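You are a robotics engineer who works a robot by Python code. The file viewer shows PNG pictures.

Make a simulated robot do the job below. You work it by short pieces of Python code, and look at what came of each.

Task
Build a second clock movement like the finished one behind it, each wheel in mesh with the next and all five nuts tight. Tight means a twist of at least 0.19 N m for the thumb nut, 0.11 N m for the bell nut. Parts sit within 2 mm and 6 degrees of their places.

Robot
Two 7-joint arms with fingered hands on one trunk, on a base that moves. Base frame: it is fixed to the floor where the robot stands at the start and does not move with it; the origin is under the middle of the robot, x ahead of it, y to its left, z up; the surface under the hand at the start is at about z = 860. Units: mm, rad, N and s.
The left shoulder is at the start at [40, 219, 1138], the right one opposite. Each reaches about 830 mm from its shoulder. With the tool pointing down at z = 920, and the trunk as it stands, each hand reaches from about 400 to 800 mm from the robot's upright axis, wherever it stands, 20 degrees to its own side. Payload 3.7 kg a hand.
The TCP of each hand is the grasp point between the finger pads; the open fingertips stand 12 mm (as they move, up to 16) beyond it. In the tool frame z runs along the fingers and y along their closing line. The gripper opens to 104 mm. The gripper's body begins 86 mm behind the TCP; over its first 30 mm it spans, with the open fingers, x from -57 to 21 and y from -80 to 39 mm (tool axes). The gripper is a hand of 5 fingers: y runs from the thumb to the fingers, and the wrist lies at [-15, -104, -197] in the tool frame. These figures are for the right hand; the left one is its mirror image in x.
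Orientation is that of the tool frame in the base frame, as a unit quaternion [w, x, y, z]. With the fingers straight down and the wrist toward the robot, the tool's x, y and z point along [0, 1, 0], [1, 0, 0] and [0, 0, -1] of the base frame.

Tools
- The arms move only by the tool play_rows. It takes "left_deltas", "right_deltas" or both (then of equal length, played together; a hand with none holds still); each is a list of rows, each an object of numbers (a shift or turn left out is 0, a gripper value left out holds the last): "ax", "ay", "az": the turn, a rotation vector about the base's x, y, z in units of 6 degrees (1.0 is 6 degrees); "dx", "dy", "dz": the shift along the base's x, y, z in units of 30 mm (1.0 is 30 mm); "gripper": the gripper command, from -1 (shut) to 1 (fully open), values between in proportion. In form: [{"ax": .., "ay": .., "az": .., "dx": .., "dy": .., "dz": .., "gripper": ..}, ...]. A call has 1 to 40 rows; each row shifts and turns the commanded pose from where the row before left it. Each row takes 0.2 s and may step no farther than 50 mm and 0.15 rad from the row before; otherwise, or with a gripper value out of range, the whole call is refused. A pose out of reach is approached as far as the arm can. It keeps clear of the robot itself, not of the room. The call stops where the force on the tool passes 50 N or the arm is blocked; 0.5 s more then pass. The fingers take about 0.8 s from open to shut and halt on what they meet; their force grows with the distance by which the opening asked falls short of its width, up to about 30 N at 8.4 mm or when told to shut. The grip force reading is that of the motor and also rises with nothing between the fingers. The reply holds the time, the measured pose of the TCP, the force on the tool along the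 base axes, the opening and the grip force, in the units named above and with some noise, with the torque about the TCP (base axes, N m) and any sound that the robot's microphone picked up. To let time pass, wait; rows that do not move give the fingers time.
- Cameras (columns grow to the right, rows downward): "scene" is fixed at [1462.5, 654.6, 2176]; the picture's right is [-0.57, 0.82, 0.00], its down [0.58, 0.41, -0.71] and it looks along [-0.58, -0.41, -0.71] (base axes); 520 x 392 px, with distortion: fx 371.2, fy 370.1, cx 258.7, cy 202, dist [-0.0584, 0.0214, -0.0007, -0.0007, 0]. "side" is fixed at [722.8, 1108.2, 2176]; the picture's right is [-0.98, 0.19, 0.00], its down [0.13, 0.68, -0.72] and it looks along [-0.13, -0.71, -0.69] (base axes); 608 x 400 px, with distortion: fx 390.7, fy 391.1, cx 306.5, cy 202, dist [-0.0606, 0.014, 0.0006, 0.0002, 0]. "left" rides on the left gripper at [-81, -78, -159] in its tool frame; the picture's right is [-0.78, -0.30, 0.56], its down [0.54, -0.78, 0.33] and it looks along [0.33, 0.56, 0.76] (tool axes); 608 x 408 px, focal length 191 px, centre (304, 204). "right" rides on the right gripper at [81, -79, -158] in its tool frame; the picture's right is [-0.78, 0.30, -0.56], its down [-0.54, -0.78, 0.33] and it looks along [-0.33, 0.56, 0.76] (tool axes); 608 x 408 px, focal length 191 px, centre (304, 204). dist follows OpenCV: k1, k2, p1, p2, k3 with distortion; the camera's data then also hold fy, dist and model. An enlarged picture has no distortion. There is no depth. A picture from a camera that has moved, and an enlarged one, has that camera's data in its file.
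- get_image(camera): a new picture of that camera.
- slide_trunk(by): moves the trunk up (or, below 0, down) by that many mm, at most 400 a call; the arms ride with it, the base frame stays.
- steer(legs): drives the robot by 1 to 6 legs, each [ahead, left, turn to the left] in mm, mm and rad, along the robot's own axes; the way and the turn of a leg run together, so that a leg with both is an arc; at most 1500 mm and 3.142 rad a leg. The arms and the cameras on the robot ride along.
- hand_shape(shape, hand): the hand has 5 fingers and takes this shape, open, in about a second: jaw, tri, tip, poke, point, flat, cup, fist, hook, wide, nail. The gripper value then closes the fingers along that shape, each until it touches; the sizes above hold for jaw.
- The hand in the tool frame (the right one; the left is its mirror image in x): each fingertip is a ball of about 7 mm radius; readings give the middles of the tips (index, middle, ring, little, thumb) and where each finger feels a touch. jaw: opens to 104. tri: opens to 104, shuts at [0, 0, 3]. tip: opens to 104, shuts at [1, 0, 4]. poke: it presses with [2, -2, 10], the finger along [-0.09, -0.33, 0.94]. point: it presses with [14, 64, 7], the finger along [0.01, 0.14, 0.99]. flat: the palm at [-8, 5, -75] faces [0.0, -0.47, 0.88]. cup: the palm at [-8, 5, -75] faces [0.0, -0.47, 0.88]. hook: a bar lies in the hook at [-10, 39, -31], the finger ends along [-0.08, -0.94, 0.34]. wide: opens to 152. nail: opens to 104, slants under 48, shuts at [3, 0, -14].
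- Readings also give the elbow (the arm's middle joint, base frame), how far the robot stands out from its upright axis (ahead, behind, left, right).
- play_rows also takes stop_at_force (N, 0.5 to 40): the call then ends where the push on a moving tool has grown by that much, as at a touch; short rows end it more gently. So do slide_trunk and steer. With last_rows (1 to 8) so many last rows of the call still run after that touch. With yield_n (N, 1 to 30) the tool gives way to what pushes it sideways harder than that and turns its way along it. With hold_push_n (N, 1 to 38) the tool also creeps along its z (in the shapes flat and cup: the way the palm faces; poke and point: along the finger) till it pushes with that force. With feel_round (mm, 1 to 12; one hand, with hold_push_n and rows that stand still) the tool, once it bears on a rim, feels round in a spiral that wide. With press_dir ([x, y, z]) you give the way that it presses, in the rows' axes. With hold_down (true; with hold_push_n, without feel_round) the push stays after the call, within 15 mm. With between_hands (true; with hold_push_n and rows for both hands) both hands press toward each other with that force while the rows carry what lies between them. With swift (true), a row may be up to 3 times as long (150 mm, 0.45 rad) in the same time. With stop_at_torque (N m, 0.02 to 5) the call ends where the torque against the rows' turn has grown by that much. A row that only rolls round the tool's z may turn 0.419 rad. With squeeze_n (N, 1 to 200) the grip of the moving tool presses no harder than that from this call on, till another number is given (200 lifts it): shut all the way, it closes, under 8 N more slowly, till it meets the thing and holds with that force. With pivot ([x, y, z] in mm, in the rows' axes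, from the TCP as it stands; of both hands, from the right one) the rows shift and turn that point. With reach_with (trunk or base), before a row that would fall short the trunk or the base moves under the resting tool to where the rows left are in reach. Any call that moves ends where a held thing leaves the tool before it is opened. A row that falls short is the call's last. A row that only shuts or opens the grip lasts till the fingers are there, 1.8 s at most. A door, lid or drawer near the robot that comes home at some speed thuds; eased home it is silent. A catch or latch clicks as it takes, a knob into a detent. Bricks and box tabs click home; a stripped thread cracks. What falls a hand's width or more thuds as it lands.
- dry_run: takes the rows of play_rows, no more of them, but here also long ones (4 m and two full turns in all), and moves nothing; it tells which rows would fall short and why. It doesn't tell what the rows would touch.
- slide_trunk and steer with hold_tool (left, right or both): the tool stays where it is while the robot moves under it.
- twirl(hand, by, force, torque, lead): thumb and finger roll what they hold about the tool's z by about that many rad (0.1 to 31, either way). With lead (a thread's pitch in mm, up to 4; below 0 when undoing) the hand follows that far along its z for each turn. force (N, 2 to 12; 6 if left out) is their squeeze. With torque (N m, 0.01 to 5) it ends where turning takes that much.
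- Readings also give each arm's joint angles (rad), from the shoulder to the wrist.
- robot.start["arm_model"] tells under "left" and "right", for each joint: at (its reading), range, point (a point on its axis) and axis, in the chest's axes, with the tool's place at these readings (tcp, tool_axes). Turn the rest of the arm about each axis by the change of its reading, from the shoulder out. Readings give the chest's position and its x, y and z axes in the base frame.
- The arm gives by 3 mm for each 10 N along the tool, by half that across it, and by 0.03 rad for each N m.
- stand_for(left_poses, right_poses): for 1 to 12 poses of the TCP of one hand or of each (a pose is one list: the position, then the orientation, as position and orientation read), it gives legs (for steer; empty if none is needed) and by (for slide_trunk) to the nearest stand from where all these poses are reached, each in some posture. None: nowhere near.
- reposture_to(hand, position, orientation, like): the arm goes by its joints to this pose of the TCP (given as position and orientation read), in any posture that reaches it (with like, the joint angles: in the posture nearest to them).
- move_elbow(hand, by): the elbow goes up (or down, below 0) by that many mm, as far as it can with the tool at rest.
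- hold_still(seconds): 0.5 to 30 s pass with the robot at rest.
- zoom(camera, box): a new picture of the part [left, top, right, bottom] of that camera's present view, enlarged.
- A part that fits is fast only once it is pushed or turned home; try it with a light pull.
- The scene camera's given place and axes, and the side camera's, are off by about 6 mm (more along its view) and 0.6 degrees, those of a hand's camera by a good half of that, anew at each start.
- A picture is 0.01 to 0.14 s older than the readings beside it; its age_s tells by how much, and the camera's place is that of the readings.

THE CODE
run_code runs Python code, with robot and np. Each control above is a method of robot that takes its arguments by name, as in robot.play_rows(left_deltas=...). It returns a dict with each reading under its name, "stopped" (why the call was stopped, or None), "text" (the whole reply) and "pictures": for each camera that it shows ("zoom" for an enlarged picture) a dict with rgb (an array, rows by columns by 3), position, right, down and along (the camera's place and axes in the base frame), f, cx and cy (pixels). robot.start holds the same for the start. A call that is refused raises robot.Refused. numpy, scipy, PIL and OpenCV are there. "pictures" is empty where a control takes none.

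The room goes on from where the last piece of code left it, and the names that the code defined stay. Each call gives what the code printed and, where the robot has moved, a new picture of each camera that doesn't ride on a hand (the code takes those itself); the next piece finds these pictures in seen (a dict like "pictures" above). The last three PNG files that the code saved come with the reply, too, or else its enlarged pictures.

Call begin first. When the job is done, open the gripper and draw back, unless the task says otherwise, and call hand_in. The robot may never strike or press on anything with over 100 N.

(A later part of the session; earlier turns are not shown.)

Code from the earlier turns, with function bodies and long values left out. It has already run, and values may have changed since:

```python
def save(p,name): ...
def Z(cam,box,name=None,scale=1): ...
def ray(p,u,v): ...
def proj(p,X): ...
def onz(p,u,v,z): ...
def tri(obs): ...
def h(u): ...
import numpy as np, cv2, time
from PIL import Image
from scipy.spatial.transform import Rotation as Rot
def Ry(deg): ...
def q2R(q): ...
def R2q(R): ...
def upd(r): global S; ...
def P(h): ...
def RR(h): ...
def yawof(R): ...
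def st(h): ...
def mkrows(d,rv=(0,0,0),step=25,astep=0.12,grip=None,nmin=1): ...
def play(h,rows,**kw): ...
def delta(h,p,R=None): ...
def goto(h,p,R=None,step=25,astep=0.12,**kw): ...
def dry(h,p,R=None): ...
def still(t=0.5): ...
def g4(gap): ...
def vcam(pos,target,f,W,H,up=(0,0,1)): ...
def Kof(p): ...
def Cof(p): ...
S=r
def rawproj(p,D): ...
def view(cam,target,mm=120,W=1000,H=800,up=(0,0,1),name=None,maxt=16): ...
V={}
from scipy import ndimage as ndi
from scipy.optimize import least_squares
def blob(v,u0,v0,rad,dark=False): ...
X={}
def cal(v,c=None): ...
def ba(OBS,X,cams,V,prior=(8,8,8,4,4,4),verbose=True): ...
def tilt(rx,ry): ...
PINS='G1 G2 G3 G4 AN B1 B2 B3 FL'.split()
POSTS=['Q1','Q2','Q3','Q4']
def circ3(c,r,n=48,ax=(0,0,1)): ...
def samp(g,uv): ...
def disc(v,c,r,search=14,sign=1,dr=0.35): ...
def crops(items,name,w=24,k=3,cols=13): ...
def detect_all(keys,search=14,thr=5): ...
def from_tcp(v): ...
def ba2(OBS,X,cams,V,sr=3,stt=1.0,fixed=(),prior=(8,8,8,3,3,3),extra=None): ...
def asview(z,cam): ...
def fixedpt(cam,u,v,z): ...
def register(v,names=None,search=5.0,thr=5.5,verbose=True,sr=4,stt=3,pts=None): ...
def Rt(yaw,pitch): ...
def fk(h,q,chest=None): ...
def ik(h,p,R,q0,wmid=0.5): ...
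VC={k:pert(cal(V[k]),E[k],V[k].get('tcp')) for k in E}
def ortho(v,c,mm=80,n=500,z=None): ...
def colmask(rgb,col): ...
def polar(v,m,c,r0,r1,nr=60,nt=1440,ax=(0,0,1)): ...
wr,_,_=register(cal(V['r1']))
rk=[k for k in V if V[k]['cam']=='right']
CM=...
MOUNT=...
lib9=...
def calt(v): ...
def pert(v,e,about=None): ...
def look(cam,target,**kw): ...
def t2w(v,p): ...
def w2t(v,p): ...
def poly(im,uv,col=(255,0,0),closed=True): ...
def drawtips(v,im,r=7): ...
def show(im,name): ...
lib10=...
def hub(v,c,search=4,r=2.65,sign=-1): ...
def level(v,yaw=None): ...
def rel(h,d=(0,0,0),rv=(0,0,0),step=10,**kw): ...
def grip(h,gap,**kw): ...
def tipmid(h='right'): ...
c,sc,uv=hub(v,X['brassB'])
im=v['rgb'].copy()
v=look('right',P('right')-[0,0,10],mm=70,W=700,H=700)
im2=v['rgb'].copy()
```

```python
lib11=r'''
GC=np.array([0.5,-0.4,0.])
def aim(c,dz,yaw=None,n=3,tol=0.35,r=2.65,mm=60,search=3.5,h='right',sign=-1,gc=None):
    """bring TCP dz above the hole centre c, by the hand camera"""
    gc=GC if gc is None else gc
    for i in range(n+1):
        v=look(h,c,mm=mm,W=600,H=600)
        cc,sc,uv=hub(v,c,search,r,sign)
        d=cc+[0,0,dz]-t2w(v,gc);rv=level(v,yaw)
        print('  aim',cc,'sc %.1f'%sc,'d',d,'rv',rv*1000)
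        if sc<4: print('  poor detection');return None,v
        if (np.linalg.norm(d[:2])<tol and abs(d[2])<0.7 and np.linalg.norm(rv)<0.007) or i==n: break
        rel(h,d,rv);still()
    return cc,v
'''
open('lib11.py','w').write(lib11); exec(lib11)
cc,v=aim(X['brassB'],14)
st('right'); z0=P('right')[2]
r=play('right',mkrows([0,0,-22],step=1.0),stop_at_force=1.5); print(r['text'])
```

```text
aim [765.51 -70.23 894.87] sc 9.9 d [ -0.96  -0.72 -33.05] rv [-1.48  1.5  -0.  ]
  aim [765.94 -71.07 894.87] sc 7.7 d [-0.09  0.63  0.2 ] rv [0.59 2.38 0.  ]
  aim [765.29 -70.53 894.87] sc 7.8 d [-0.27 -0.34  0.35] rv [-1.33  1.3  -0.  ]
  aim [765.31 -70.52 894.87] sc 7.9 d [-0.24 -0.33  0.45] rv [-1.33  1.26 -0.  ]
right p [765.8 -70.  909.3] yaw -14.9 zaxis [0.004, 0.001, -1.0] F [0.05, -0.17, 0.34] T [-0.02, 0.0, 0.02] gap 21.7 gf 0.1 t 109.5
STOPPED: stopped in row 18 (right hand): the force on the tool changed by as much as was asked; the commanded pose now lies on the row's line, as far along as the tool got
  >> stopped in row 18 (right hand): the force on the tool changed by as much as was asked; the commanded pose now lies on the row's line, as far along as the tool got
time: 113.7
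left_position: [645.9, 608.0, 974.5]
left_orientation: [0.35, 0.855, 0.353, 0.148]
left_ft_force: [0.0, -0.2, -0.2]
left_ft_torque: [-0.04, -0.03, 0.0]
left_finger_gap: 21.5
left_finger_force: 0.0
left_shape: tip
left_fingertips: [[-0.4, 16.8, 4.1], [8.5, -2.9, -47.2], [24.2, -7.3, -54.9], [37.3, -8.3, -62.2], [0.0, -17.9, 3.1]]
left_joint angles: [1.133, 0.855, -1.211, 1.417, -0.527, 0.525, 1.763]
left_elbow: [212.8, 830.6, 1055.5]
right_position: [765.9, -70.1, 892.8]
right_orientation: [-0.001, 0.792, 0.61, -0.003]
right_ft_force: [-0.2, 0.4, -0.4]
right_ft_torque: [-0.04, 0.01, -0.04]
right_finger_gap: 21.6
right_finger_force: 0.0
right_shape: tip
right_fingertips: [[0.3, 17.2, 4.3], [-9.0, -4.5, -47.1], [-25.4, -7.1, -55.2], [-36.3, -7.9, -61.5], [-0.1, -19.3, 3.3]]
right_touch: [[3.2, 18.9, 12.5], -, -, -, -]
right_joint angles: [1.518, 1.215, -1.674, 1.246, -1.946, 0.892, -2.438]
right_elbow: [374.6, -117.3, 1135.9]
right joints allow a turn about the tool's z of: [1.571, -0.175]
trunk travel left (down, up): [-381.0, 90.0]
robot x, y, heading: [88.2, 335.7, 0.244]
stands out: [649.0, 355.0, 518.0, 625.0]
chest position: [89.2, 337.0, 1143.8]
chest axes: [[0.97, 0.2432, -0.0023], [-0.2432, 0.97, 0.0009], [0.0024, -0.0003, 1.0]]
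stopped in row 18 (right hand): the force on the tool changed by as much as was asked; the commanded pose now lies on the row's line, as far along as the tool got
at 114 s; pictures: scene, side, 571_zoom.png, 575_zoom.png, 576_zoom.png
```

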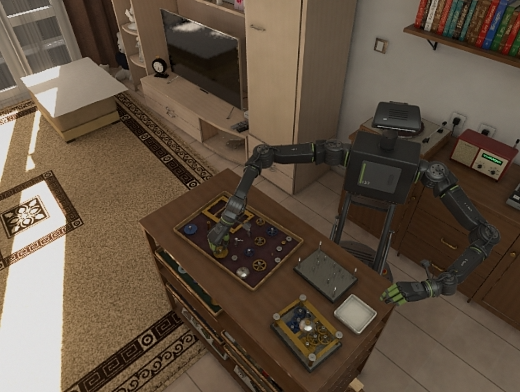

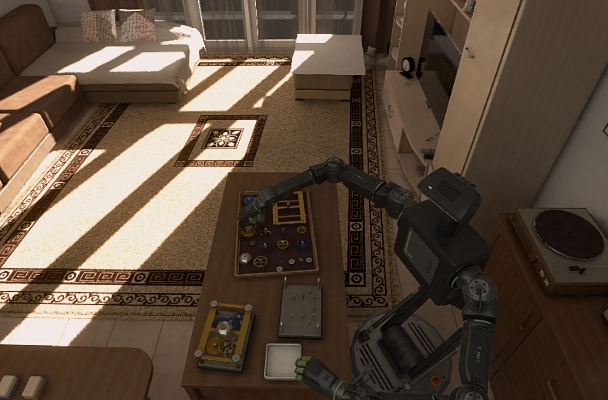

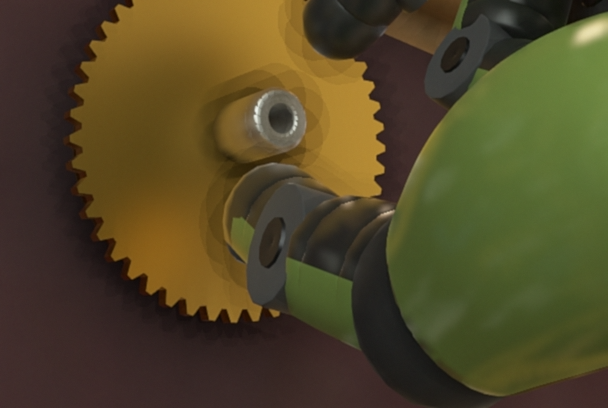

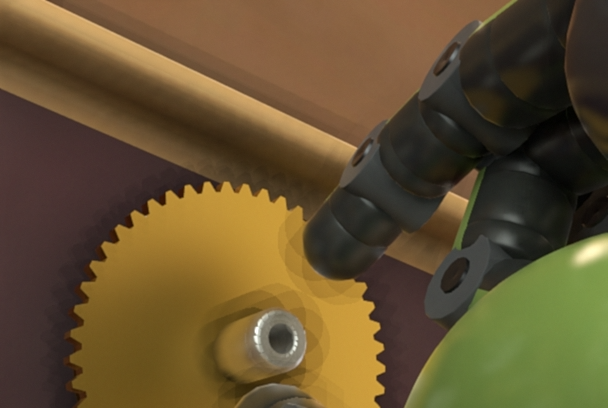

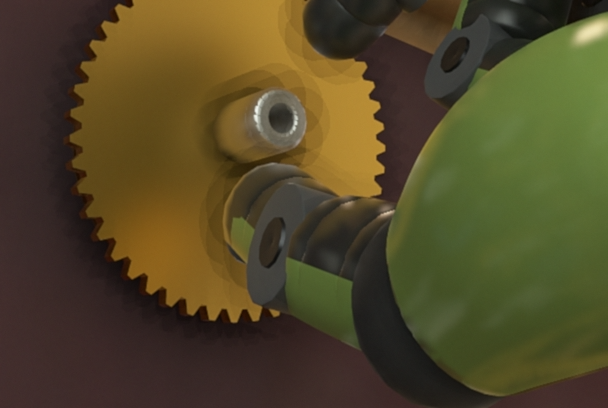

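```python
rel('right',[0,0,2.0]); still()
v=look('right',X['brassB'],mm=90,W=700,H=700); cc,sc,uv=hub(v,X['brassB']); print(cc,sc,w2t(v,cc)); im=v['rgb'].copy(); drawtips(v,im)
r=grip('right',0,squeeze_n=7); st('right'); still(); st('right'); print(S['right_fingertips'],S.get('right_touch'))
v=look('right',X['brassB'],mm=90,W=700,H=700); cc,sc,uv=hub(v,X['brassB']); print(cc,sc,w2t(v,cc)); im2=v['rgb'].copy(); drawtips(v,im2)
show(np.hstack([im,im2]),'a.png')
```

```text
[764.91 -70.73 894.87] 7.242849826812744 [ 0.03 -0.15 -0.74]
right p [764.6 -70.7 894.8] yaw -14.8 zaxis [-0.006, -0.002, -1.0] F [0.0, 0.03, -0.02] T [0.0, -0.01, 0.01] gap 7.5 gf 3.3 t 116.5
right p [764.6 -70.8 895. ] yaw -14.8 zaxis [-0.006, -0.002, -1.0] F [-0.54, 0.21, 0.51] T [-0.01, -0.05, 0.01] gap 7.3 gf 3.6 t 117.0
[[0.8, 11.4, 4.7], [-9.0, -2.9, -53.6], [-24.8, -5.5, -62.0], [-36.4, -6.5, -66.2], [0.1, -10.6, 3.2]] [[0.0, 6.0, 4.2], None, None, None, [-1.2, -5.4, 3.5]]
[764.81 -70.74 894.87] 7.031278133392334 [-0.05 -0.13 -0.62]
at 117 s; pictures: scene, side, a.png
```

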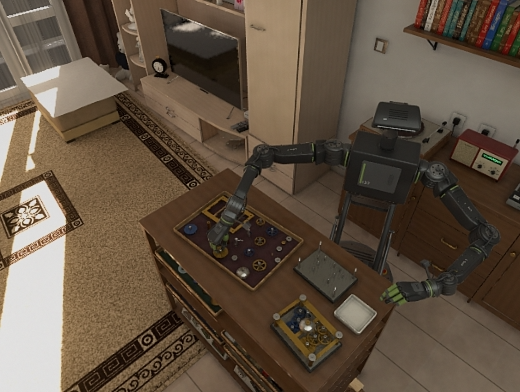

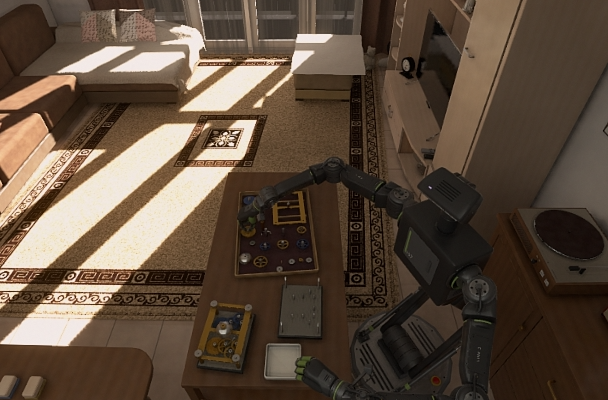

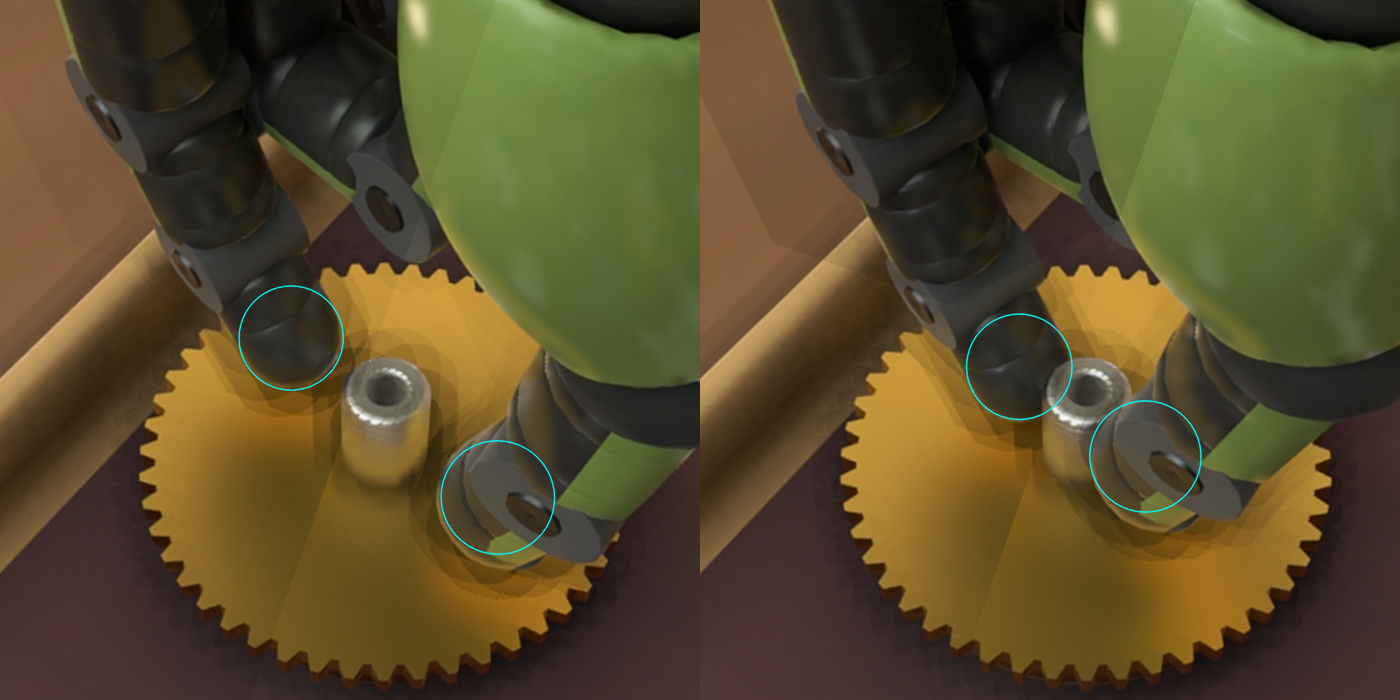

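```python
vpre=v
still(); st('right')
rel('right',[0,0,6],step=1.5); still(); st('right')
rel('right',[0,0,24],step=3); still(); st('right'); print(S['right_fingertips'],S.get('right_touch'))
hub_t=w2t(vpre,cc)
v=look('right',P('right')-[0,0,5],mm=90,W=800,H=800); c2,sc,uv=hub(v,t2w(v,hub_t)); print(sc,w2t(v,c2)); im=v['rgb'].copy()
poly(im,proj(v,circ3(c2,2.65)));poly(im,proj(v,circ3(c2-[0,0,15],33)));show(im,'a.png')
```

```text
right p [764.6 -70.8 895. ] yaw -14.8 zaxis [-0.006, -0.002, -1.0] F [-0.54, 0.15, 0.07] T [-0.01, 0.0, -0.03] gap 7.3 gf 3.2 t 117.5
right p [766.  -71.1 899.6] yaw -14.8 zaxis [-0.006, -0.002, -1.0] F [-0.01, 0.33, -1.43] T [0.03, -0.02, -0.06] gap 7.3 gf 3.6 t 119.1
right p [766.9 -70.3 924.3] yaw -14.8 zaxis [-0.006, -0.002, -1.0] F [0.49, -0.2, -1.29] T [-0.03, -0.01, -0.02] gap 7.5 gf 6.8 t 121.5
[[1.2, 11.3, 3.3], [-8.2, -2.7, -58.1], [-24.8, -2.9, -65.2], [-36.6, -6.2, -70.4], [0.4, -9.9, 2.8]] [[0.2, 6.7, 3.9], None, None, None, [-0.3, -5.1, 1.9]]
7.022026062011719 [ 0.07 -0.05 -0.62]
at 122 s; pictures: scene, side, a.png
```

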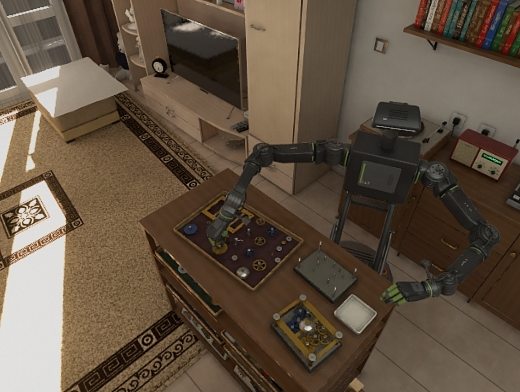

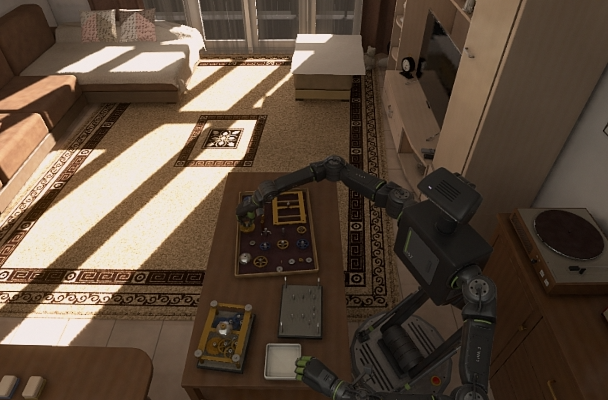

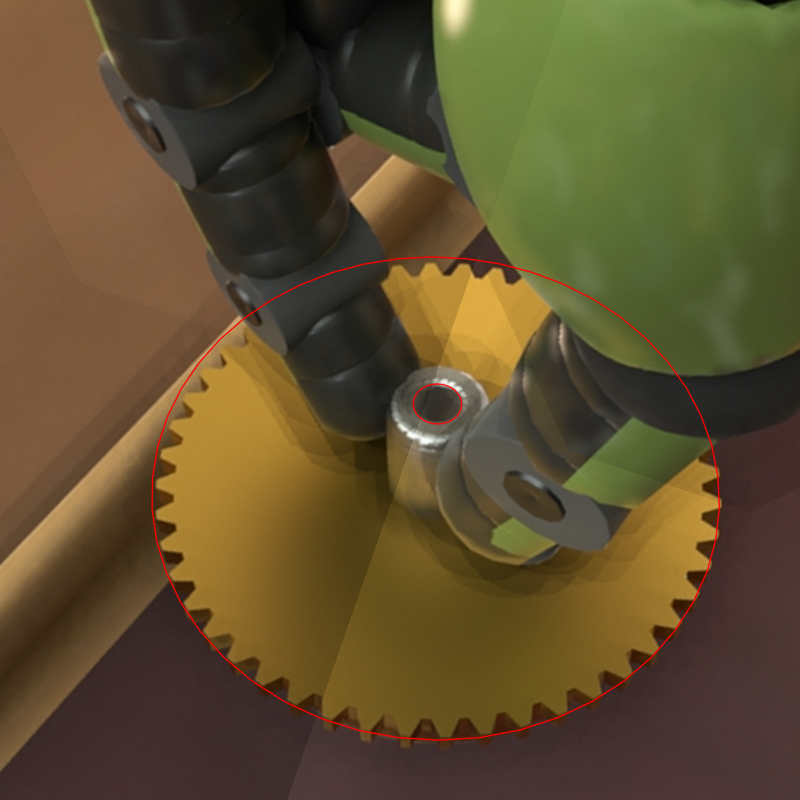

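```python
rel('right',[0,0,75],step=15)
p=[X['G1'][0],X['G1'][1],1000]
print(dry('right',p,Ry(10)).split('\n')[0])
goto('right',p,Ry(10),step=18,astep=0.05); still(); st('right'); print(S['right_joint angles'])
ims=[]
for n,k,Zt,col in (('brassB','t3',48,'brass'),('brass4','t2',36,'brass'),('blue6','t4',39,'blue'),('esc','t4',30,'brass')):
    v=VC[k];Rp=Zt*2/3;m=colmask(v['rgb'],col)
    def f(x):
        r,pm=polar(v,m,np.r_[x,X[n][2]-15],Rp-.5,Rp+.5,5,Zt*40);return -abs(np.fft.rfft(pm.mean(0))[Zt])
    from scipy.optimize import minimize
    x=minimize(f,X[n][:2],method='Nelder-Mead',options=dict(initial_simplex=X[n][:2]+np.array([[0,0],[.2,0],[0,.2]]))).x
    r,pm=polar(v,v['rgb'].astype(np.float32)[...,1 if col=='brass' else 2],np.r_[x,X[n][2]-15],Rp-3,Rp+3,61,Zt*42)
    a=pm.reshape(61,Zt,42).mean(1);a=np.roll(a,21-int(np.round(-np.angle(np.fft.rfft(a[30])[1])/2/np.pi*42)),1);a=(a-a.min())/(a.max()-a.min())
    print(n,x-X[n][:2],[(round(r[i]-Rp,1),round((a[i]>.5).sum()*0.1*r[i]/Rp,1)) for i in range(10,48,3)])
    ims.append(cv2.resize((a[::-1]*255).astype(np.uint8),None,fx=5,fy=5))
show(np.hstack(ims),'a.png')
```

```text
every row is in reach
right p [639.2 389.  998.1] yaw 9.8 zaxis [0.007, 0.005, -1.0] F [-0.01, 0.03, -1.44] T [-0.02, 0.0, 0.0] gap 10.0 gf 6.7 t 129.8
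[1.73, 0.524, -1.58, 1.751, -2.058, 1.443, -1.808]
brassB [-0.11  0.13] [(np.float64(-2.0), np.float64(3.9)), (np.float64(-1.7), np.float64(4.0)), (np.float64(-1.4), np.float64(4.0)), (np.float64(-1.1), np.float64(3.2)), (np.float64(-0.8), np.float64(2.8)), (np.float64(-0.5), np.float64(2.5)), (np.float64(-0.2), np.float64(2.3)), (np.float64(0.1), np.float64(1.9)), (np.float64(0.4), np.float64(1.7)), (np.float64(0.7), np.float64(1.3)), (np.float64(1.0), np.float64(0.0)), (np.float64(1.3), np.float64(0.0)), (np.float64(1.6), np.float64(0.0))]
brass4 [ 0.07 -0.07] [(np.float64(-2.0), np.float64(3.8)), (np.float64(-1.7), np.float64(3.9)), (np.float64(-1.4), np.float64(4.0)), (np.float64(-1.1), np.float64(3.0)), (np.float64(-0.8), np.float64(2.6)), (np.float64(-0.5), np.float64(2.4)), (np.float64(-0.2), np.float64(2.1)), (np.float64(0.1), np.float64(1.8)), (np.float64(0.4), np.float64(1.5)), (np.float64(0.7), np.float64(1.2)), (np.float64(1.0), np.float64(0.0)), (np.float64(1.3), np.float64(0.0)), (np.float64(1.6), np.float64(0.0))]
blue6 [-0.08 -0.17] [(np.float64(-2.0), np.float64(3.9)), (np.float64(-1.7), np.float64(3.9)), (np.float64(-1.4), np.float64(4.0)), (np.float64(-1.1), np.float64(2.9)), (np.float64(-0.8), np.float64(2.6)), (np.float64(-0.5), np.float64(2.4)), (np.float64(-0.2), np.float64(2.1)), (np.float64(0.1), np.float64(1.8)), (np.float64(0.4), np.float64(1.5)), (np.float64(0.7), np.float64(1.1)), (np.float64(1.0), np.float64(0.0)), (np.float64(1.3), np.float64(0.0)), (np.float64(1.6), np.float64(0.0))]
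esc [0.24 0.26] [(np.float64(-2.0), np.float64(3.8)), (np.float64(-1.7), np.float64(3.8)), (np.float64(-1.4), np.float64(3.9)), (np.float64(-1.1), np.float64(2.8)), (np.float64(-0.8), np.float64(2.7)), (np.float64(-0.5), np.float64(2.3)), (np.float64(-0.2), np.float64(2.2)), (np.float64(0.1), np.float64(1.8)), (np.float64(0.4), np.float64(1.6)), (np.float64(0.7), np.float64(1.2)), (np.float64(1.0), np.float64(0.0)), (np.float64(1.3), np.float64(0.0)), (np.float64(1.6), np.float64(0.0))]
at 130 s; pictures: scene, side, a.png
```

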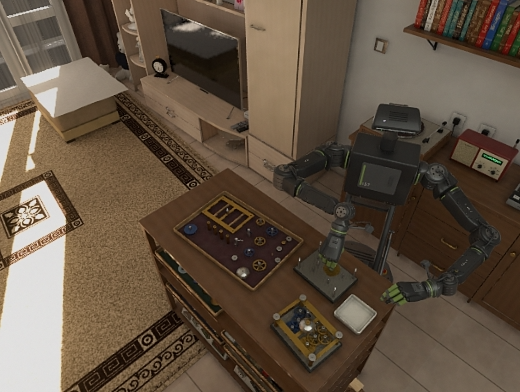

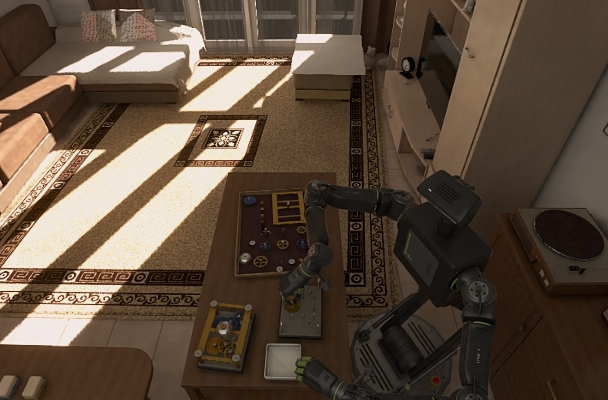

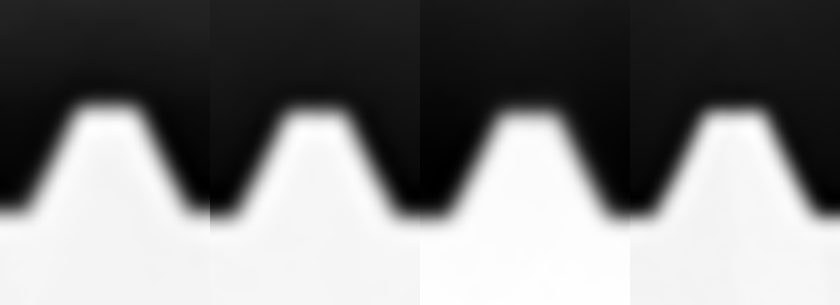

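```python
lib12=r'''
from scipy.optimize import minimize
ZP=883.5
WHEEL={'brassB':(48,'G1',29.5),'brass5':(42,'G2',35.5),'brass4':(36,'G3',41.5),'esc':(30,'G4',47.5),'blueB':(45,'B1',29.5),'blue6':(39,'B2',35.5),'blue4':(33,'B3',41.5)}
def outline(Zt,Rp=None):
    Rp=Rp or Zt*2/3;pts=[];nr=[]
    base=[((0.85,0),(1,0)),((0.3,0.81),(0.42,0.91)),((0.3,-0.81),(0.42,-0.91)),((-0.6,1.22),(0.42,0.91)),((-0.6,-1.22),(0.42,-0.91)),((-1.25,np.pi*(Rp-1.25)/Zt),(1,0))]
    for k in range(Zt):
        for (dr,t),(a,b) in base:
            th=2*np.pi*k/Zt+t/(Rp+dr);er=np.array([np.cos(th),np.sin(th),0]);et=np.array([-np.sin(th),np.cos(th),0])
            pts.append((Rp+dr)*er);nr.append(a*er+b*et)
    return np.array(pts),np.array(nr)
def wR(x): return Rot.from_rotvec([x[3]/1000,x[4]/1000,0]).as_matrix()@Rot.from_euler('z',x[5],degrees=True).as_matrix()
def axis_of(x): return wR(x)[:,2]
def prep(v,s=0.8):
    if 'c3' not in v: v['c3']=ndi.gaussian_filter(np.sqrt(v['rgb'].astype(np.float32))*16,(s,s,0))
    return v['c3']
def samp3(c,uv):
    uv=uv.astype(np.float32).reshape(-1,1,2) if uv.size<60000 else uv.astype(np.float32)
    return cv2.remap(c,uv[...,0],uv[...,1],cv2.INTER_LINEAR,borderMode=cv2.BORDER_REPLICATE).reshape(-1,3)
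def edge_meas(v,Pw,Nw,rng=0.6,want=None):
    """for 3D edge points with normals: pixel position of the strongest edge along the normal, unit normal, strength"""
    c=prep(v);a=proj(v,Pw);T=np.cross(Nw,want) if want is not None else None
    n=proj(v,Pw+Nw*0.1)-a
    if T is not None:
        t=proj(v,Pw+T*0.1)-a;t/=np.linalg.norm(t,axis=1)[:,None];n=n-t*(n*t).sum(1)[:,None]
    n/=np.linalg.norm(n,axis=1)[:,None]+1e-9
    pxmm=v['f']/np.linalg.norm(Pw.mean(0)-v['position']);s=np.linspace(-rng,rng,25)*pxmm;dd=max(0.9,0.12*pxmm)
    G=a[:,None]+s[None,:,None]*n[:,None]
    g=np.linalg.norm(samp3(c,G+dd*n[:,None])-samp3(c,G-dd*n[:,None]),axis=1).reshape(len(a),-1)
    i=(g*np.exp(-0.5*(s/(rng*pxmm))**2)).argmax(1);ok=(i>0)&(i<24)
    i=np.clip(i,1,23);k=np.arange(len(a));y0,y1,y2=g[k,i-1],g[k,i],g[k,i+1];fr=np.clip(0.5*(y0-y2)/np.minimum(y0-2*y1+y2,-1e-3),-1,1)
    return a+(s[i]+fr*(s[1]-s[0]))[:,None]*n,n,np.where(ok,y1,0),pxmm
def fitwheel(views,name,x0,prior=(1,1,0.7,40,40,30),phase_search=True,hubw=3,verbose=True,Zt=None):
    """x = hub top centre (3), tilt about x,y (mrad), tooth phase (deg)"""
    Zt=Zt or WHEEL[name][0];pts,nr=outline(Zt);pts=pts-[0,0,15];x=np.array(x0,float);x0=x.copy()
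    hp=circ3((0,0,0),2.65,24);hn=hp/2.65
    def score(x,views,d=0.3):
        R=wR(x);Pw=x[:3]+pts@R.T;Nw=nr@R.T;s=0
        for v in views:
            c=prep(v);df=samp3(c,proj(v,Pw-d*Nw))-samp3(c,proj(v,Pw+d*Nw))
            q=(df[:,0]+df[:,1]-df[:,2]) if not name.startswith('blue') else (df[:,2]*1.5-df[:,0]*1.2)
            s+=np.tanh(q/25).mean()
        return s
    if phase_search:
        best=(-9,x)
        for tx in(-60,-30,0,30,60):
          for ty in(-60,-30,0,30,60):
            for ph in np.arange(8)/8*360/Zt:
                y=x+[0,0,0,tx,ty,ph];s=score(y,views[:1],0.45)
                if s>best[0]: best=(s,y)
        x=best[1];x0[5]=x[5]
    for it,rng in enumerate((0.8,0.5,0.4,0.35)):
        R=wR(x);M=[]
        for v in views:
            for pp,nn,w in((pts,nr,1),(hp,hn,hubw)):
                if w==0: continue
                uv,n,g,pm=edge_meas(v,x[:3]+pp@R.T,nn@R.T,rng,R[:,2]);k=g>max(8,0.35*np.percentile(g,85))
                M.append((v,pp[k],uv[k],n[k],w/pm/0.12))
        def f(y):
            R=wR(y);return np.concatenate([((proj(v,y[:3]+pp@R.T)-uv)*n).sum(1)*w for v,pp,uv,n,w in M]+[4*(y-x0)/np.array(prior)])
        s=least_squares(f,x,loss='cauchy',x_scale=[1,1,1,30,30,2]);x=s.x
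    if verbose: print('fit',name,x,'n',[len(m[1]) for m in M],'med %.2f'%(np.median(np.abs(s.fun))*0.12),'score %.2f'%score(x,views))
    return x
def drawwheel(v,im,name,x,L=None):
    Zt=WHEEL[name][0];Rp=Zt*2/3;R=wR(x);o=[]
    for k in range(Zt):
        for dr,t in((-1.25,-1.52),(0.85,-0.55),(0.85,0.55),(-1.25,1.52)):
            th=2*np.pi*k/Zt+t/(Rp+dr);o.append([(Rp+dr)*np.cos(th),(Rp+dr)*np.sin(th),-15])
    poly(im,proj(v,x[:3]+np.array(o)@R.T));poly(im,proj(v,circ3(x[:3],2.65,32,R[:,2])))
    poly(im,proj(v,circ3(x[:3]-R[:,2]*(L or WHEEL[name][2]),5.5,32,R[:,2])),(0,255,0))
def drawpins(v,im,names=None):
    for n in names or PINS+POSTS: poly(im,proj(v,circ3(X[n],2.25 if n[0]=='Q' else 1.6,24)),(255,0,255))
'''
open('lib12.py','w').write(lib12); exec(lib12)
goto('right',[X['G1'][0],X['G1'][1],910+29.5+12],Ry(10),step=10); still(); st('right')
v0=look('right',[610,385,915],mm=220,W=1500,H=1300,maxt=20); v,e,obs=register(v0); print(list(obs))
c2,sc,uv=hub(v,t2w(v,hub_t)); print(c2,sc,w2t(v,c2))
x=fitwheel([v],'brassB',np.r_[c2,0,0,0])
print('hub in tool',w2t(v,x[:3]),'bottom',x[:3]-axis_of(x)*29.5,'pin',X['G1'])
im=v['rgb'].copy(); drawwheel(v,im,'brassB',x); drawpins(v,im); show(im,'a.png')
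vl=look('left',[610,385,920],mm=180,W=1100,H=700); im=vl['rgb'].copy(); drawwheel(vl,im,'brassB',x); drawpins(vl,im); show(im,'b.png')
```

```text
right p [639.1 387.1 952.7] yaw 10.4 zaxis [-0.001, -0.007, -1.0] F [-0.03, 0.0, -1.79] T [0.02, 0.0, 0.0] gap 10.0 gf 7.2 t 131.8
reg 8 of 10 rms 0.025 e [ 2.85  1.31 -0.58  1.18  1.07  0.22]
['G3', 'G4', 'AN', 'B1', 'B2', 'B3', 'FL', 'Q4']
[637.86 386.73 952.71] 5.842894077301025 [-0.54 -0.45 -0.62]
fit brassB [637.82 386.67 952.78  17.15   7.89   0.32] n [185, 16] med 0.04 score 0.50
hub in tool [-0.59 -0.49 -0.68] bottom [637.59 387.18 923.28] pin [638.99 386.79 909.91]
at 132 s; pictures: scene, side, a.png, b.png
```

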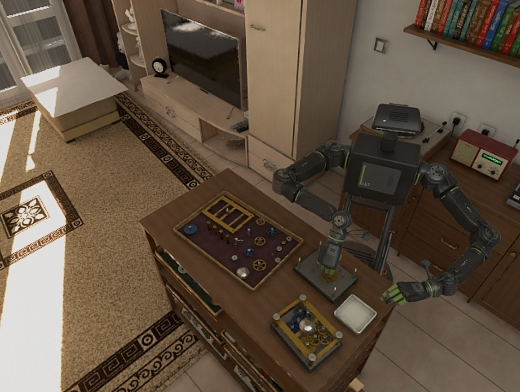

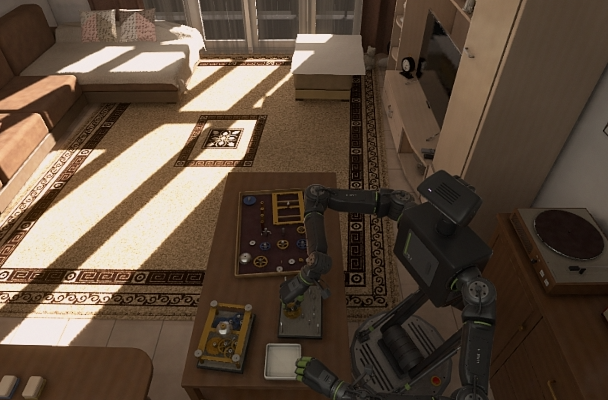

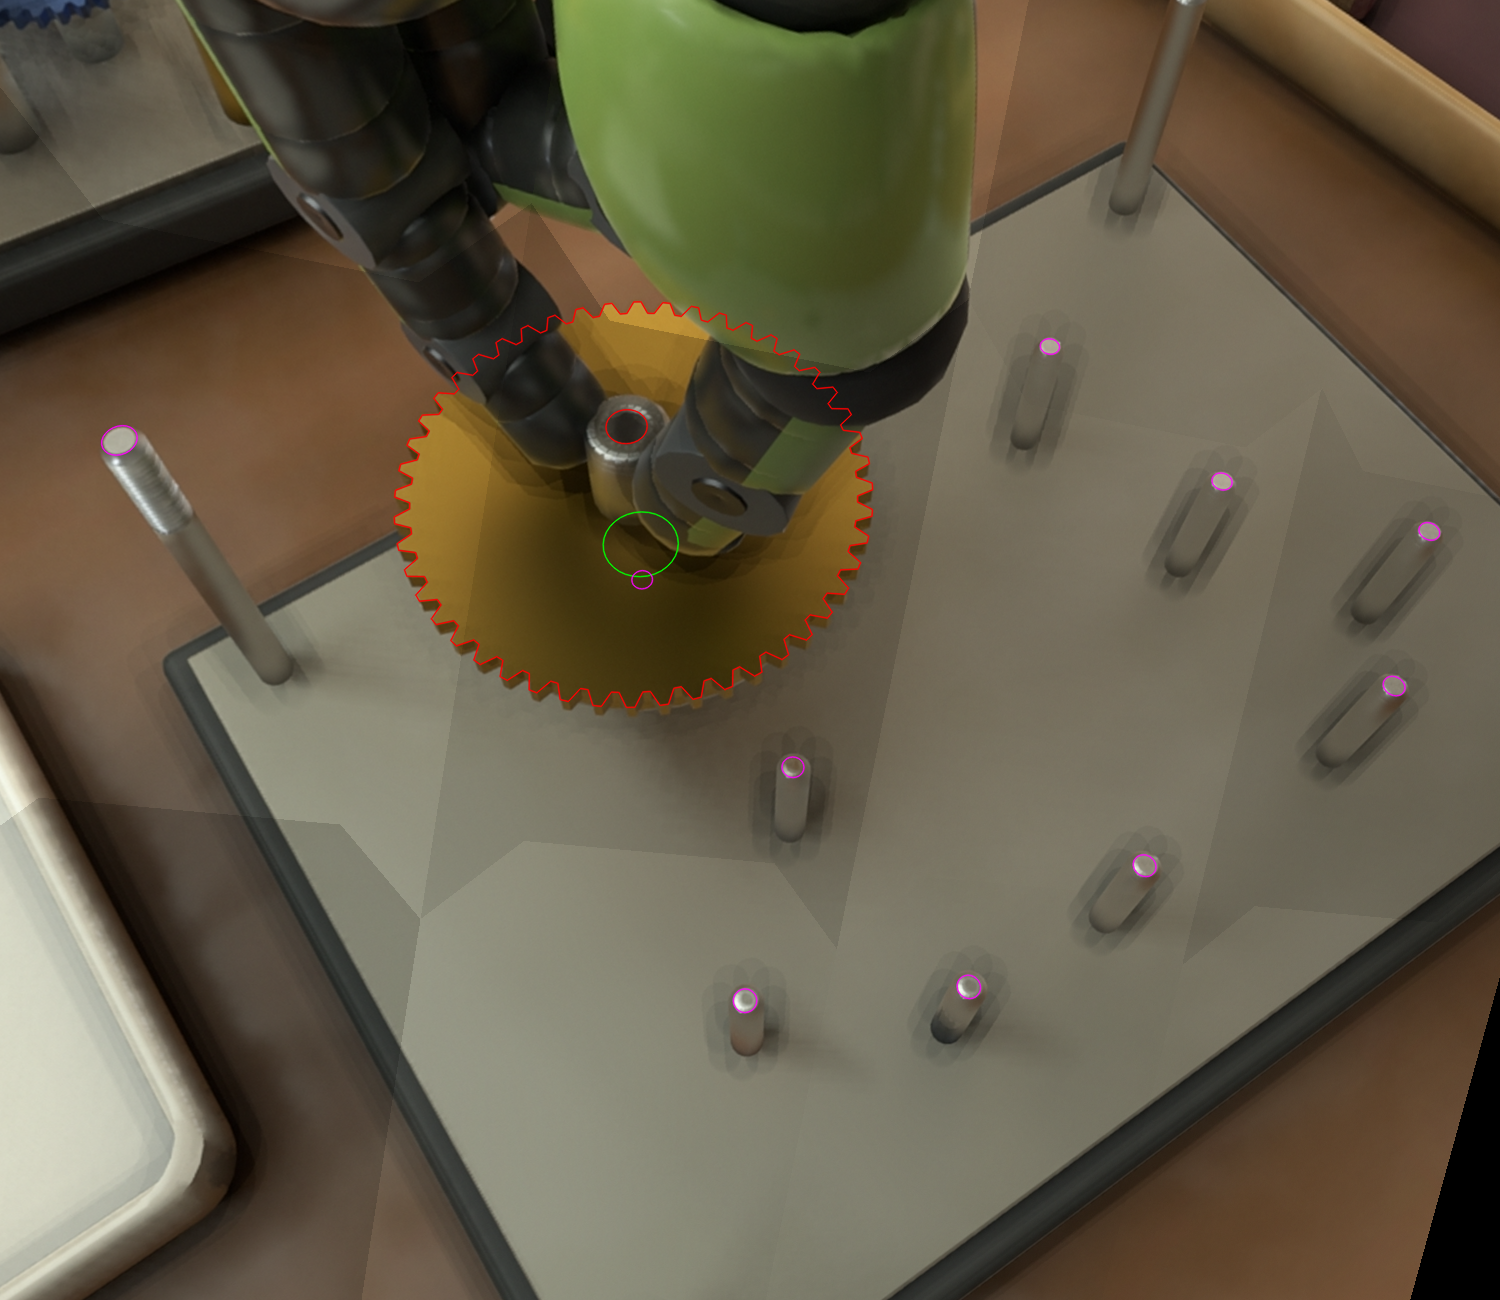

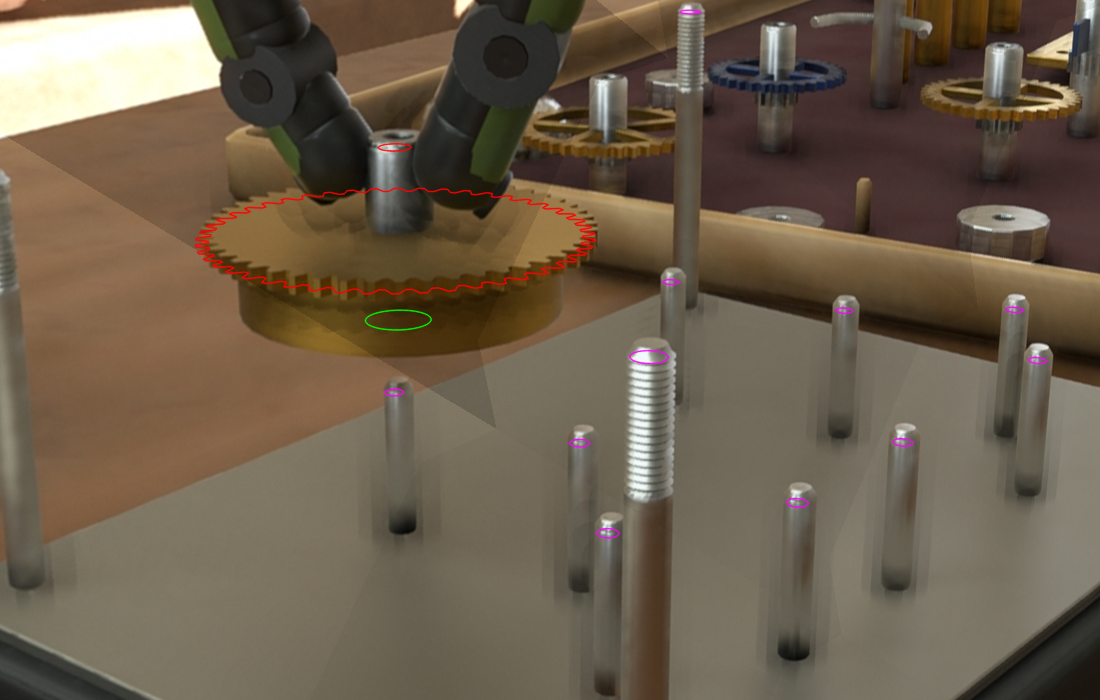

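```python
lib13=r'''
def cyl_edges(v,a,b,r,n=8):
    a=np.array(a,float);b=np.array(b,float);ax=(b-a)/np.linalg.norm(b-a);s=np.cross(ax,(a+b)/2-v['position']);s/=np.linalg.norm(s)
    t=np.linspace(0,1,n)[:,None];L=a+t*(b-a)
    return np.vstack([L+r*s,L-r*s]),np.vstack([np.tile(s,(n,1)),np.tile(-s,(n,1))]),np.tile(ax,(2*n,1))
def arc_edges(v,c,r,far=True,n=5,span=50,ax=(0,0,1)):
    ax=np.array(ax,float);d=np.array(c)-v['position'];d=d-ax*(d@ax);d/=np.linalg.norm(d);d=d if far else -d;s=np.cross(ax,d)
    t=np.radians(np.linspace(-span,span,n))[:,None];N=np.cos(t)*d+np.sin(t)*s
    return np.array(c)+r*N,N,np.cross(ax,N)
def edge2(v,Pw,Nw,Tw,rng):
    c=prep(v);a=proj(v,Pw);t=proj(v,Pw+Tw*0.1)-a;t/=np.linalg.norm(t,axis=1)[:,None];n=np.stack([-t[:,1],t[:,0]],1)
    pxmm=v['f']/np.linalg.norm(Pw-v['position'],axis=1);s=np.linspace(-rng,rng,31)[None]*pxmm[:,None];dd=1.0
    G=a[:,None]+s[...,None]*n[:,None]
    g=np.linalg.norm(samp3(c,G+dd*n[:,None])-samp3(c,G-dd*n[:,None]),axis=1).reshape(len(a),-1)
    i=(g*np.exp(-0.5*(np.linspace(-1,1,31)*1.2)**2)).argmax(1);k=np.arange(len(a));H,W=c.shape[:2]
    ok=(i>0)&(i<30)&(a[:,0]>8)&(a[:,0]<W-8)&(a[:,1]>8)&(a[:,1]<H-8)
    i=np.clip(i,1,29);y0,y1,y2=g[k,i-1],g[k,i],g[k,i+1];fr=np.clip(0.5*(y0-y2)/np.minimum(y0-2*y1+y2,-1e-3),-1,1)
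    return a+(s[k,i]+fr*(s[:,1]-s[:,0]))[:,None]*n,n,np.where(ok,y1,0),pxmm
FREE=set(PINS+POSTS)
def plate_model(v):
    E=[]
    for n in FREE:
        c=X[n];q=n[0]=='Q';r=2.9 if q else 2.3
        E.append(cyl_edges(v,[c[0],c[1],ZP+2],c-[0,0,18 if q else 2.5],r,10 if q else 5))
        E.append(arc_edges(v,c,2.25 if q else 1.5,True,3,30));E.append(arc_edges(v,[c[0],c[1],ZP],r,False,3,40))
    for a,b in zip(CORN,np.roll(CORN,1,0)):
        t=np.linspace(0.03,0.97,24)[:,None];T=(b-a)/np.linalg.norm(b-a);E.append((a+t*(b-a),np.tile(np.cross(T,[0,0,1]),(24,1)),np.tile(T,(24,1))))
    return [np.vstack(z) for z in zip(*E)]
def register2(v,search=4,verbose=True,sr=4,stt=2.5,model=None):
    Pw,Nw,Tw=(model or plate_model)(v);c=prep(v);a=proj(v,Pw);H,W=c.shape[:2]
    k=(a[:,0]>10)&(a[:,0]<W-10)&(a[:,1]>10)&(a[:,1]<H-10);Pw,Nw,Tw,a=Pw[k],Nw[k],Tw[k],a[k]
    t=proj(v,Pw+Tw*0.1)-a;t/=np.linalg.norm(t,axis=1)[:,None];n=np.stack([-t[:,1],t[:,0]],1)
    px=v['f']/np.linalg.norm(Pw-v['position'],axis=1);gr=np.arange(-search,search+.01,0.25);best=(-1,None)
    for du in gr:
        G=a[None]+np.stack([np.full_like(gr,du),gr],1)[:,None]*px[None,:,None]
        g=np.linalg.norm(samp3(c,G+1.5*n)-samp3(c,G-1.5*n),axis=1).reshape(len(gr),-1);sc=np.tanh(g/25).mean(1)
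        if sc.max()>best[0]: best=(sc.max(),du,gr[sc.argmax()])
    e=np.r_[0,0,0,-best[1]*v['right']-best[2]*v['down']];about=v.get('tcp')
    for rng in(1.0,0.7,0.5,0.4):
        uv,n,g,px=edge2(pert(v,e,about),Pw,Nw,Tw,rng);k=g>7
        f=lambda e:np.concatenate([((proj(pert(v,e,about),Pw[k])-uv[k])*n[k]).sum(1)/px[k]/0.12,2*e/np.array([sr]*3+[stt]*3)])
        s=least_squares(f,e,loss='cauchy');e=s.x
    if verbose: print('reg2 n',k.sum(),'of',len(k),'med %.3f'%(np.median(np.abs(s.fun))*0.12),'e',e)
    return pert(v,e,about),e
def drawmodel(v,im,M,col=(255,0,255)):
    for a,t in zip(M[0],M[2]): poly(im,proj(v,np.array([a-0.6*t,a+0.6*t])),col,False)
'''
open('lib13.py','w').write(lib13); exec(lib13)
# plate corners from view r1
for z in (883,883.5,884): print([onz(wr,u,w_,z) for u,w_ in((206,657),(931,824),(354,221))], onz(v,188,661,z))
ex=(X['Q1']-X['Q2']+X['Q4']-X['Q3']);ex[2]=0;ex/=np.linalg.norm(ex);ey=np.cross([0,0,1],ex);PC=np.mean([X[n] for n in POSTS],0);PC[2]=ZP
print(np.degrees(np.arctan2(ex[1],ex[0])),PC,[np.array([(onz(wr,u,w_,ZP)-PC)@ex,(onz(wr,u,w_,ZP)-PC)@ey]) for u,w_ in((206,657),(931,824),(354,221))])
print(tri([(wr,354,221),(v,188,661)]))
```

```text
[array([551.65, 473.8 , 883.  ]), array([506.58, 268.92, 883.  ]), array([696.48, 442.63, 883.  ])] [695.08 442.96 883.  ]
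[array([551.58, 473.62, 883.5 ]), array([506.57, 269.07, 883.5 ]), array([696.18, 442.5 , 883.5 ])] [694.76 442.98 883.5 ]
[array([551.5 , 473.44, 884.  ]), array([506.57, 269.22, 884.  ]), array([695.87, 442.37, 884.  ])] [694.45 443.01 884.  ]
-12.410656594099708 [601.27 355.8  883.5 ] [array([-73.85, 104.38]), array([ -73.84, -105.05]), array([ 74.06, 105.07])]
(array([696.68, 442.9 , 881.56]), [0.59, 0.59])
at 132 s; pictures: none, as the robot has not moved
```

```python
ZP=882.9;PC[2]=ZP
WHEEL={'brassB':(48,'G1',30),'brass5':(42,'G2',36),'brass4':(36,'G3',42),'esc':(30,'G4',48),'blueB':(45,'B1',30),'blue6':(39,'B2',36),'blue4':(33,'B3',42)}
CORN=np.array([PC+a*74*ex+b*105*ey for a,b in((1,-1),(-1,-1),(-1,1),(1,1))])
vl0=look('left',[605,360,920],mm=250,W=1400,H=800); vl,e=register2(vl0)
im=vl['rgb'].copy(); drawwheel(vl,im,'brassB',x); drawmodel(vl,im,plate_model(vl)); show(im,'b.png')
v2,e2=register2(v0); print(w2t(v2,x[:3]),w2t(v,x[:3]))
x2=fitwheel([v,vl],'brassB',x,phase_search=False)
```

```text
reg2 n 279 of 310 med 0.097 e [ 1.97 -1.59  0.13 -0.44  1.61 -0.25]
reg2 n 210 of 265 med 0.094 e [-3.92  0.54 -1.57  1.34  1.22  0.1 ]
[-0.71 -0.67 -0.8 ] [-0.59 -0.49 -0.68]
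fit brassB [637.5  386.98 953.53  16.08   8.62   0.27] n [183, 17, 205, 19] med 0.08 score 0.70
at 132 s; pictures: b.png
```

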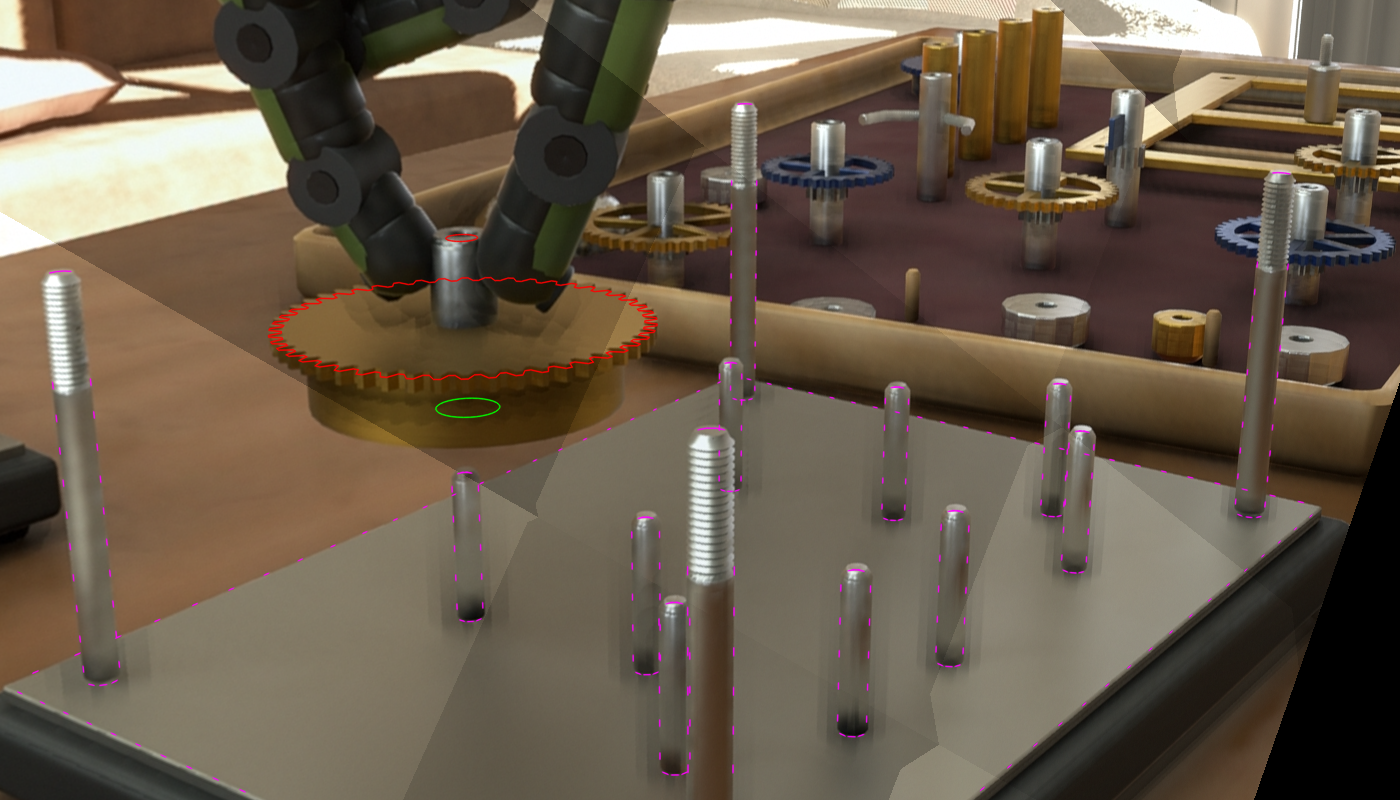

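```python
lib14=r'''
def reg_r(v0):
    v,e,obs=register(v0,names=[n for n in PINS+POSTS if n in FREE],verbose=False) if len(FREE)>=6 else (v0,None,{})
    if len(obs)>=4: print('  reg',len(obs),e); return v
    return register2(v0)[0]
def both(c,mmr=220,mml=250):
    vr=reg_r(look('right',[c[0]-20,c[1],915],mm=mmr,W=1500,H=1300,maxt=20))
    vl=register2(look('left',[605,360,925],mm=mml,W=1400,H=850))[0]
    return vr,vl
def crop(v,im,c,mm=120,W=700,H=None):
    H=H or W;u,w=proj(v,c);s=mm*v['f']/np.linalg.norm(c-v['position'])/W
    return cv2.warpAffine(im,np.array([[s,0,u-s*W/2],[0,s,w-s*H/2]]),(W,H),flags=cv2.INTER_CUBIC|cv2.WARP_INVERSE_MAP)
HELD={}
def hold_from(v,x):
    HELD['c']=w2t(v,x[:3]);HELD['R']=v['Rt'].T@wR(x)
def x_from(v):
    R=v['Rt']@HELD['R'];a=R[:,2];rv=np.cross([0,0,1],a);T=Rot.from_rotvec(rv).as_matrix().T@R
    return np.r_[t2w(v,HELD['c']),rv[:2]*1000,np.degrees(np.arctan2(T[1,0],T[0,0]))]
def measure(name,first=False,pic='a.png'):
    global vr,vl
    pin=X[WHEEL[name][1]];vr,vl=both(pin);x0=x_from(vr)
    if first:
        c2,sc,uv=hub(vr,x0[:3],2.5)
        if sc>4.5: x0[:3]=c2
    x=fitwheel([vr],name,x0,phase_search=first,verbose=False)
    x=fitwheel([vr,vl],name,x,phase_search=False);hold_from(vr,x)
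    b=x[:3]-axis_of(x)*WHEEL[name][2];print('  bottom-pin',b-pin,'hub in tool',HELD['c'])
    ims=[]
    for w in(vr,vl):
        im=w['rgb'].copy();drawwheel(w,im,name,x);drawpins(w,im,[n for n in FREE]);ims.append(crop(w,im,x[:3]-[0,0,22],125))
    show(np.hstack(ims),pic)
    return x
def correct(x,L,target,dyaw=0,h='right',**kw):
    """move so that the held axis is upright with its lower end at target"""
    rv=np.r_[-x[3]/1000,-x[4]/1000,np.radians(dyaw)];M=Rot.from_rotvec(rv).as_matrix()
    tcp=vr['pt'];top=tcp+M@(x[:3]-tcp);d=np.array(target)+[0,0,L]-top
    print('  move',d,rv*1000);play(h,mkrows(d,rv,8,0.06),**kw);still()
'''
open('lib14.py','w').write(lib14); exec(lib14)
vr=v; x=x2; hold_from(v,x)
correct(x,30,X['G1']+[0,0,4]); x=measure('brassB')
```

```text
move [ 1.51 -0.21 -9.62] [-16.08  -8.62   0.  ]
  reg 8 [ 2.87  1.47  1.28 -0.91  0.01  0.87]
reg2 n 266 of 310 med 0.093 e [ 2.37 -1.26 -0.13 -0.32  1.69 -0.07]
fit brassB [639.59 387.23 944.14   5.94   3.11   0.35] n [188, 20, 200, 23] med 0.08 score 0.79
  bottom-pin [0.5  0.62 4.23] hub in tool [-0.2  -0.82 -1.56]
at 133 s; pictures: scene, side, a.png
```

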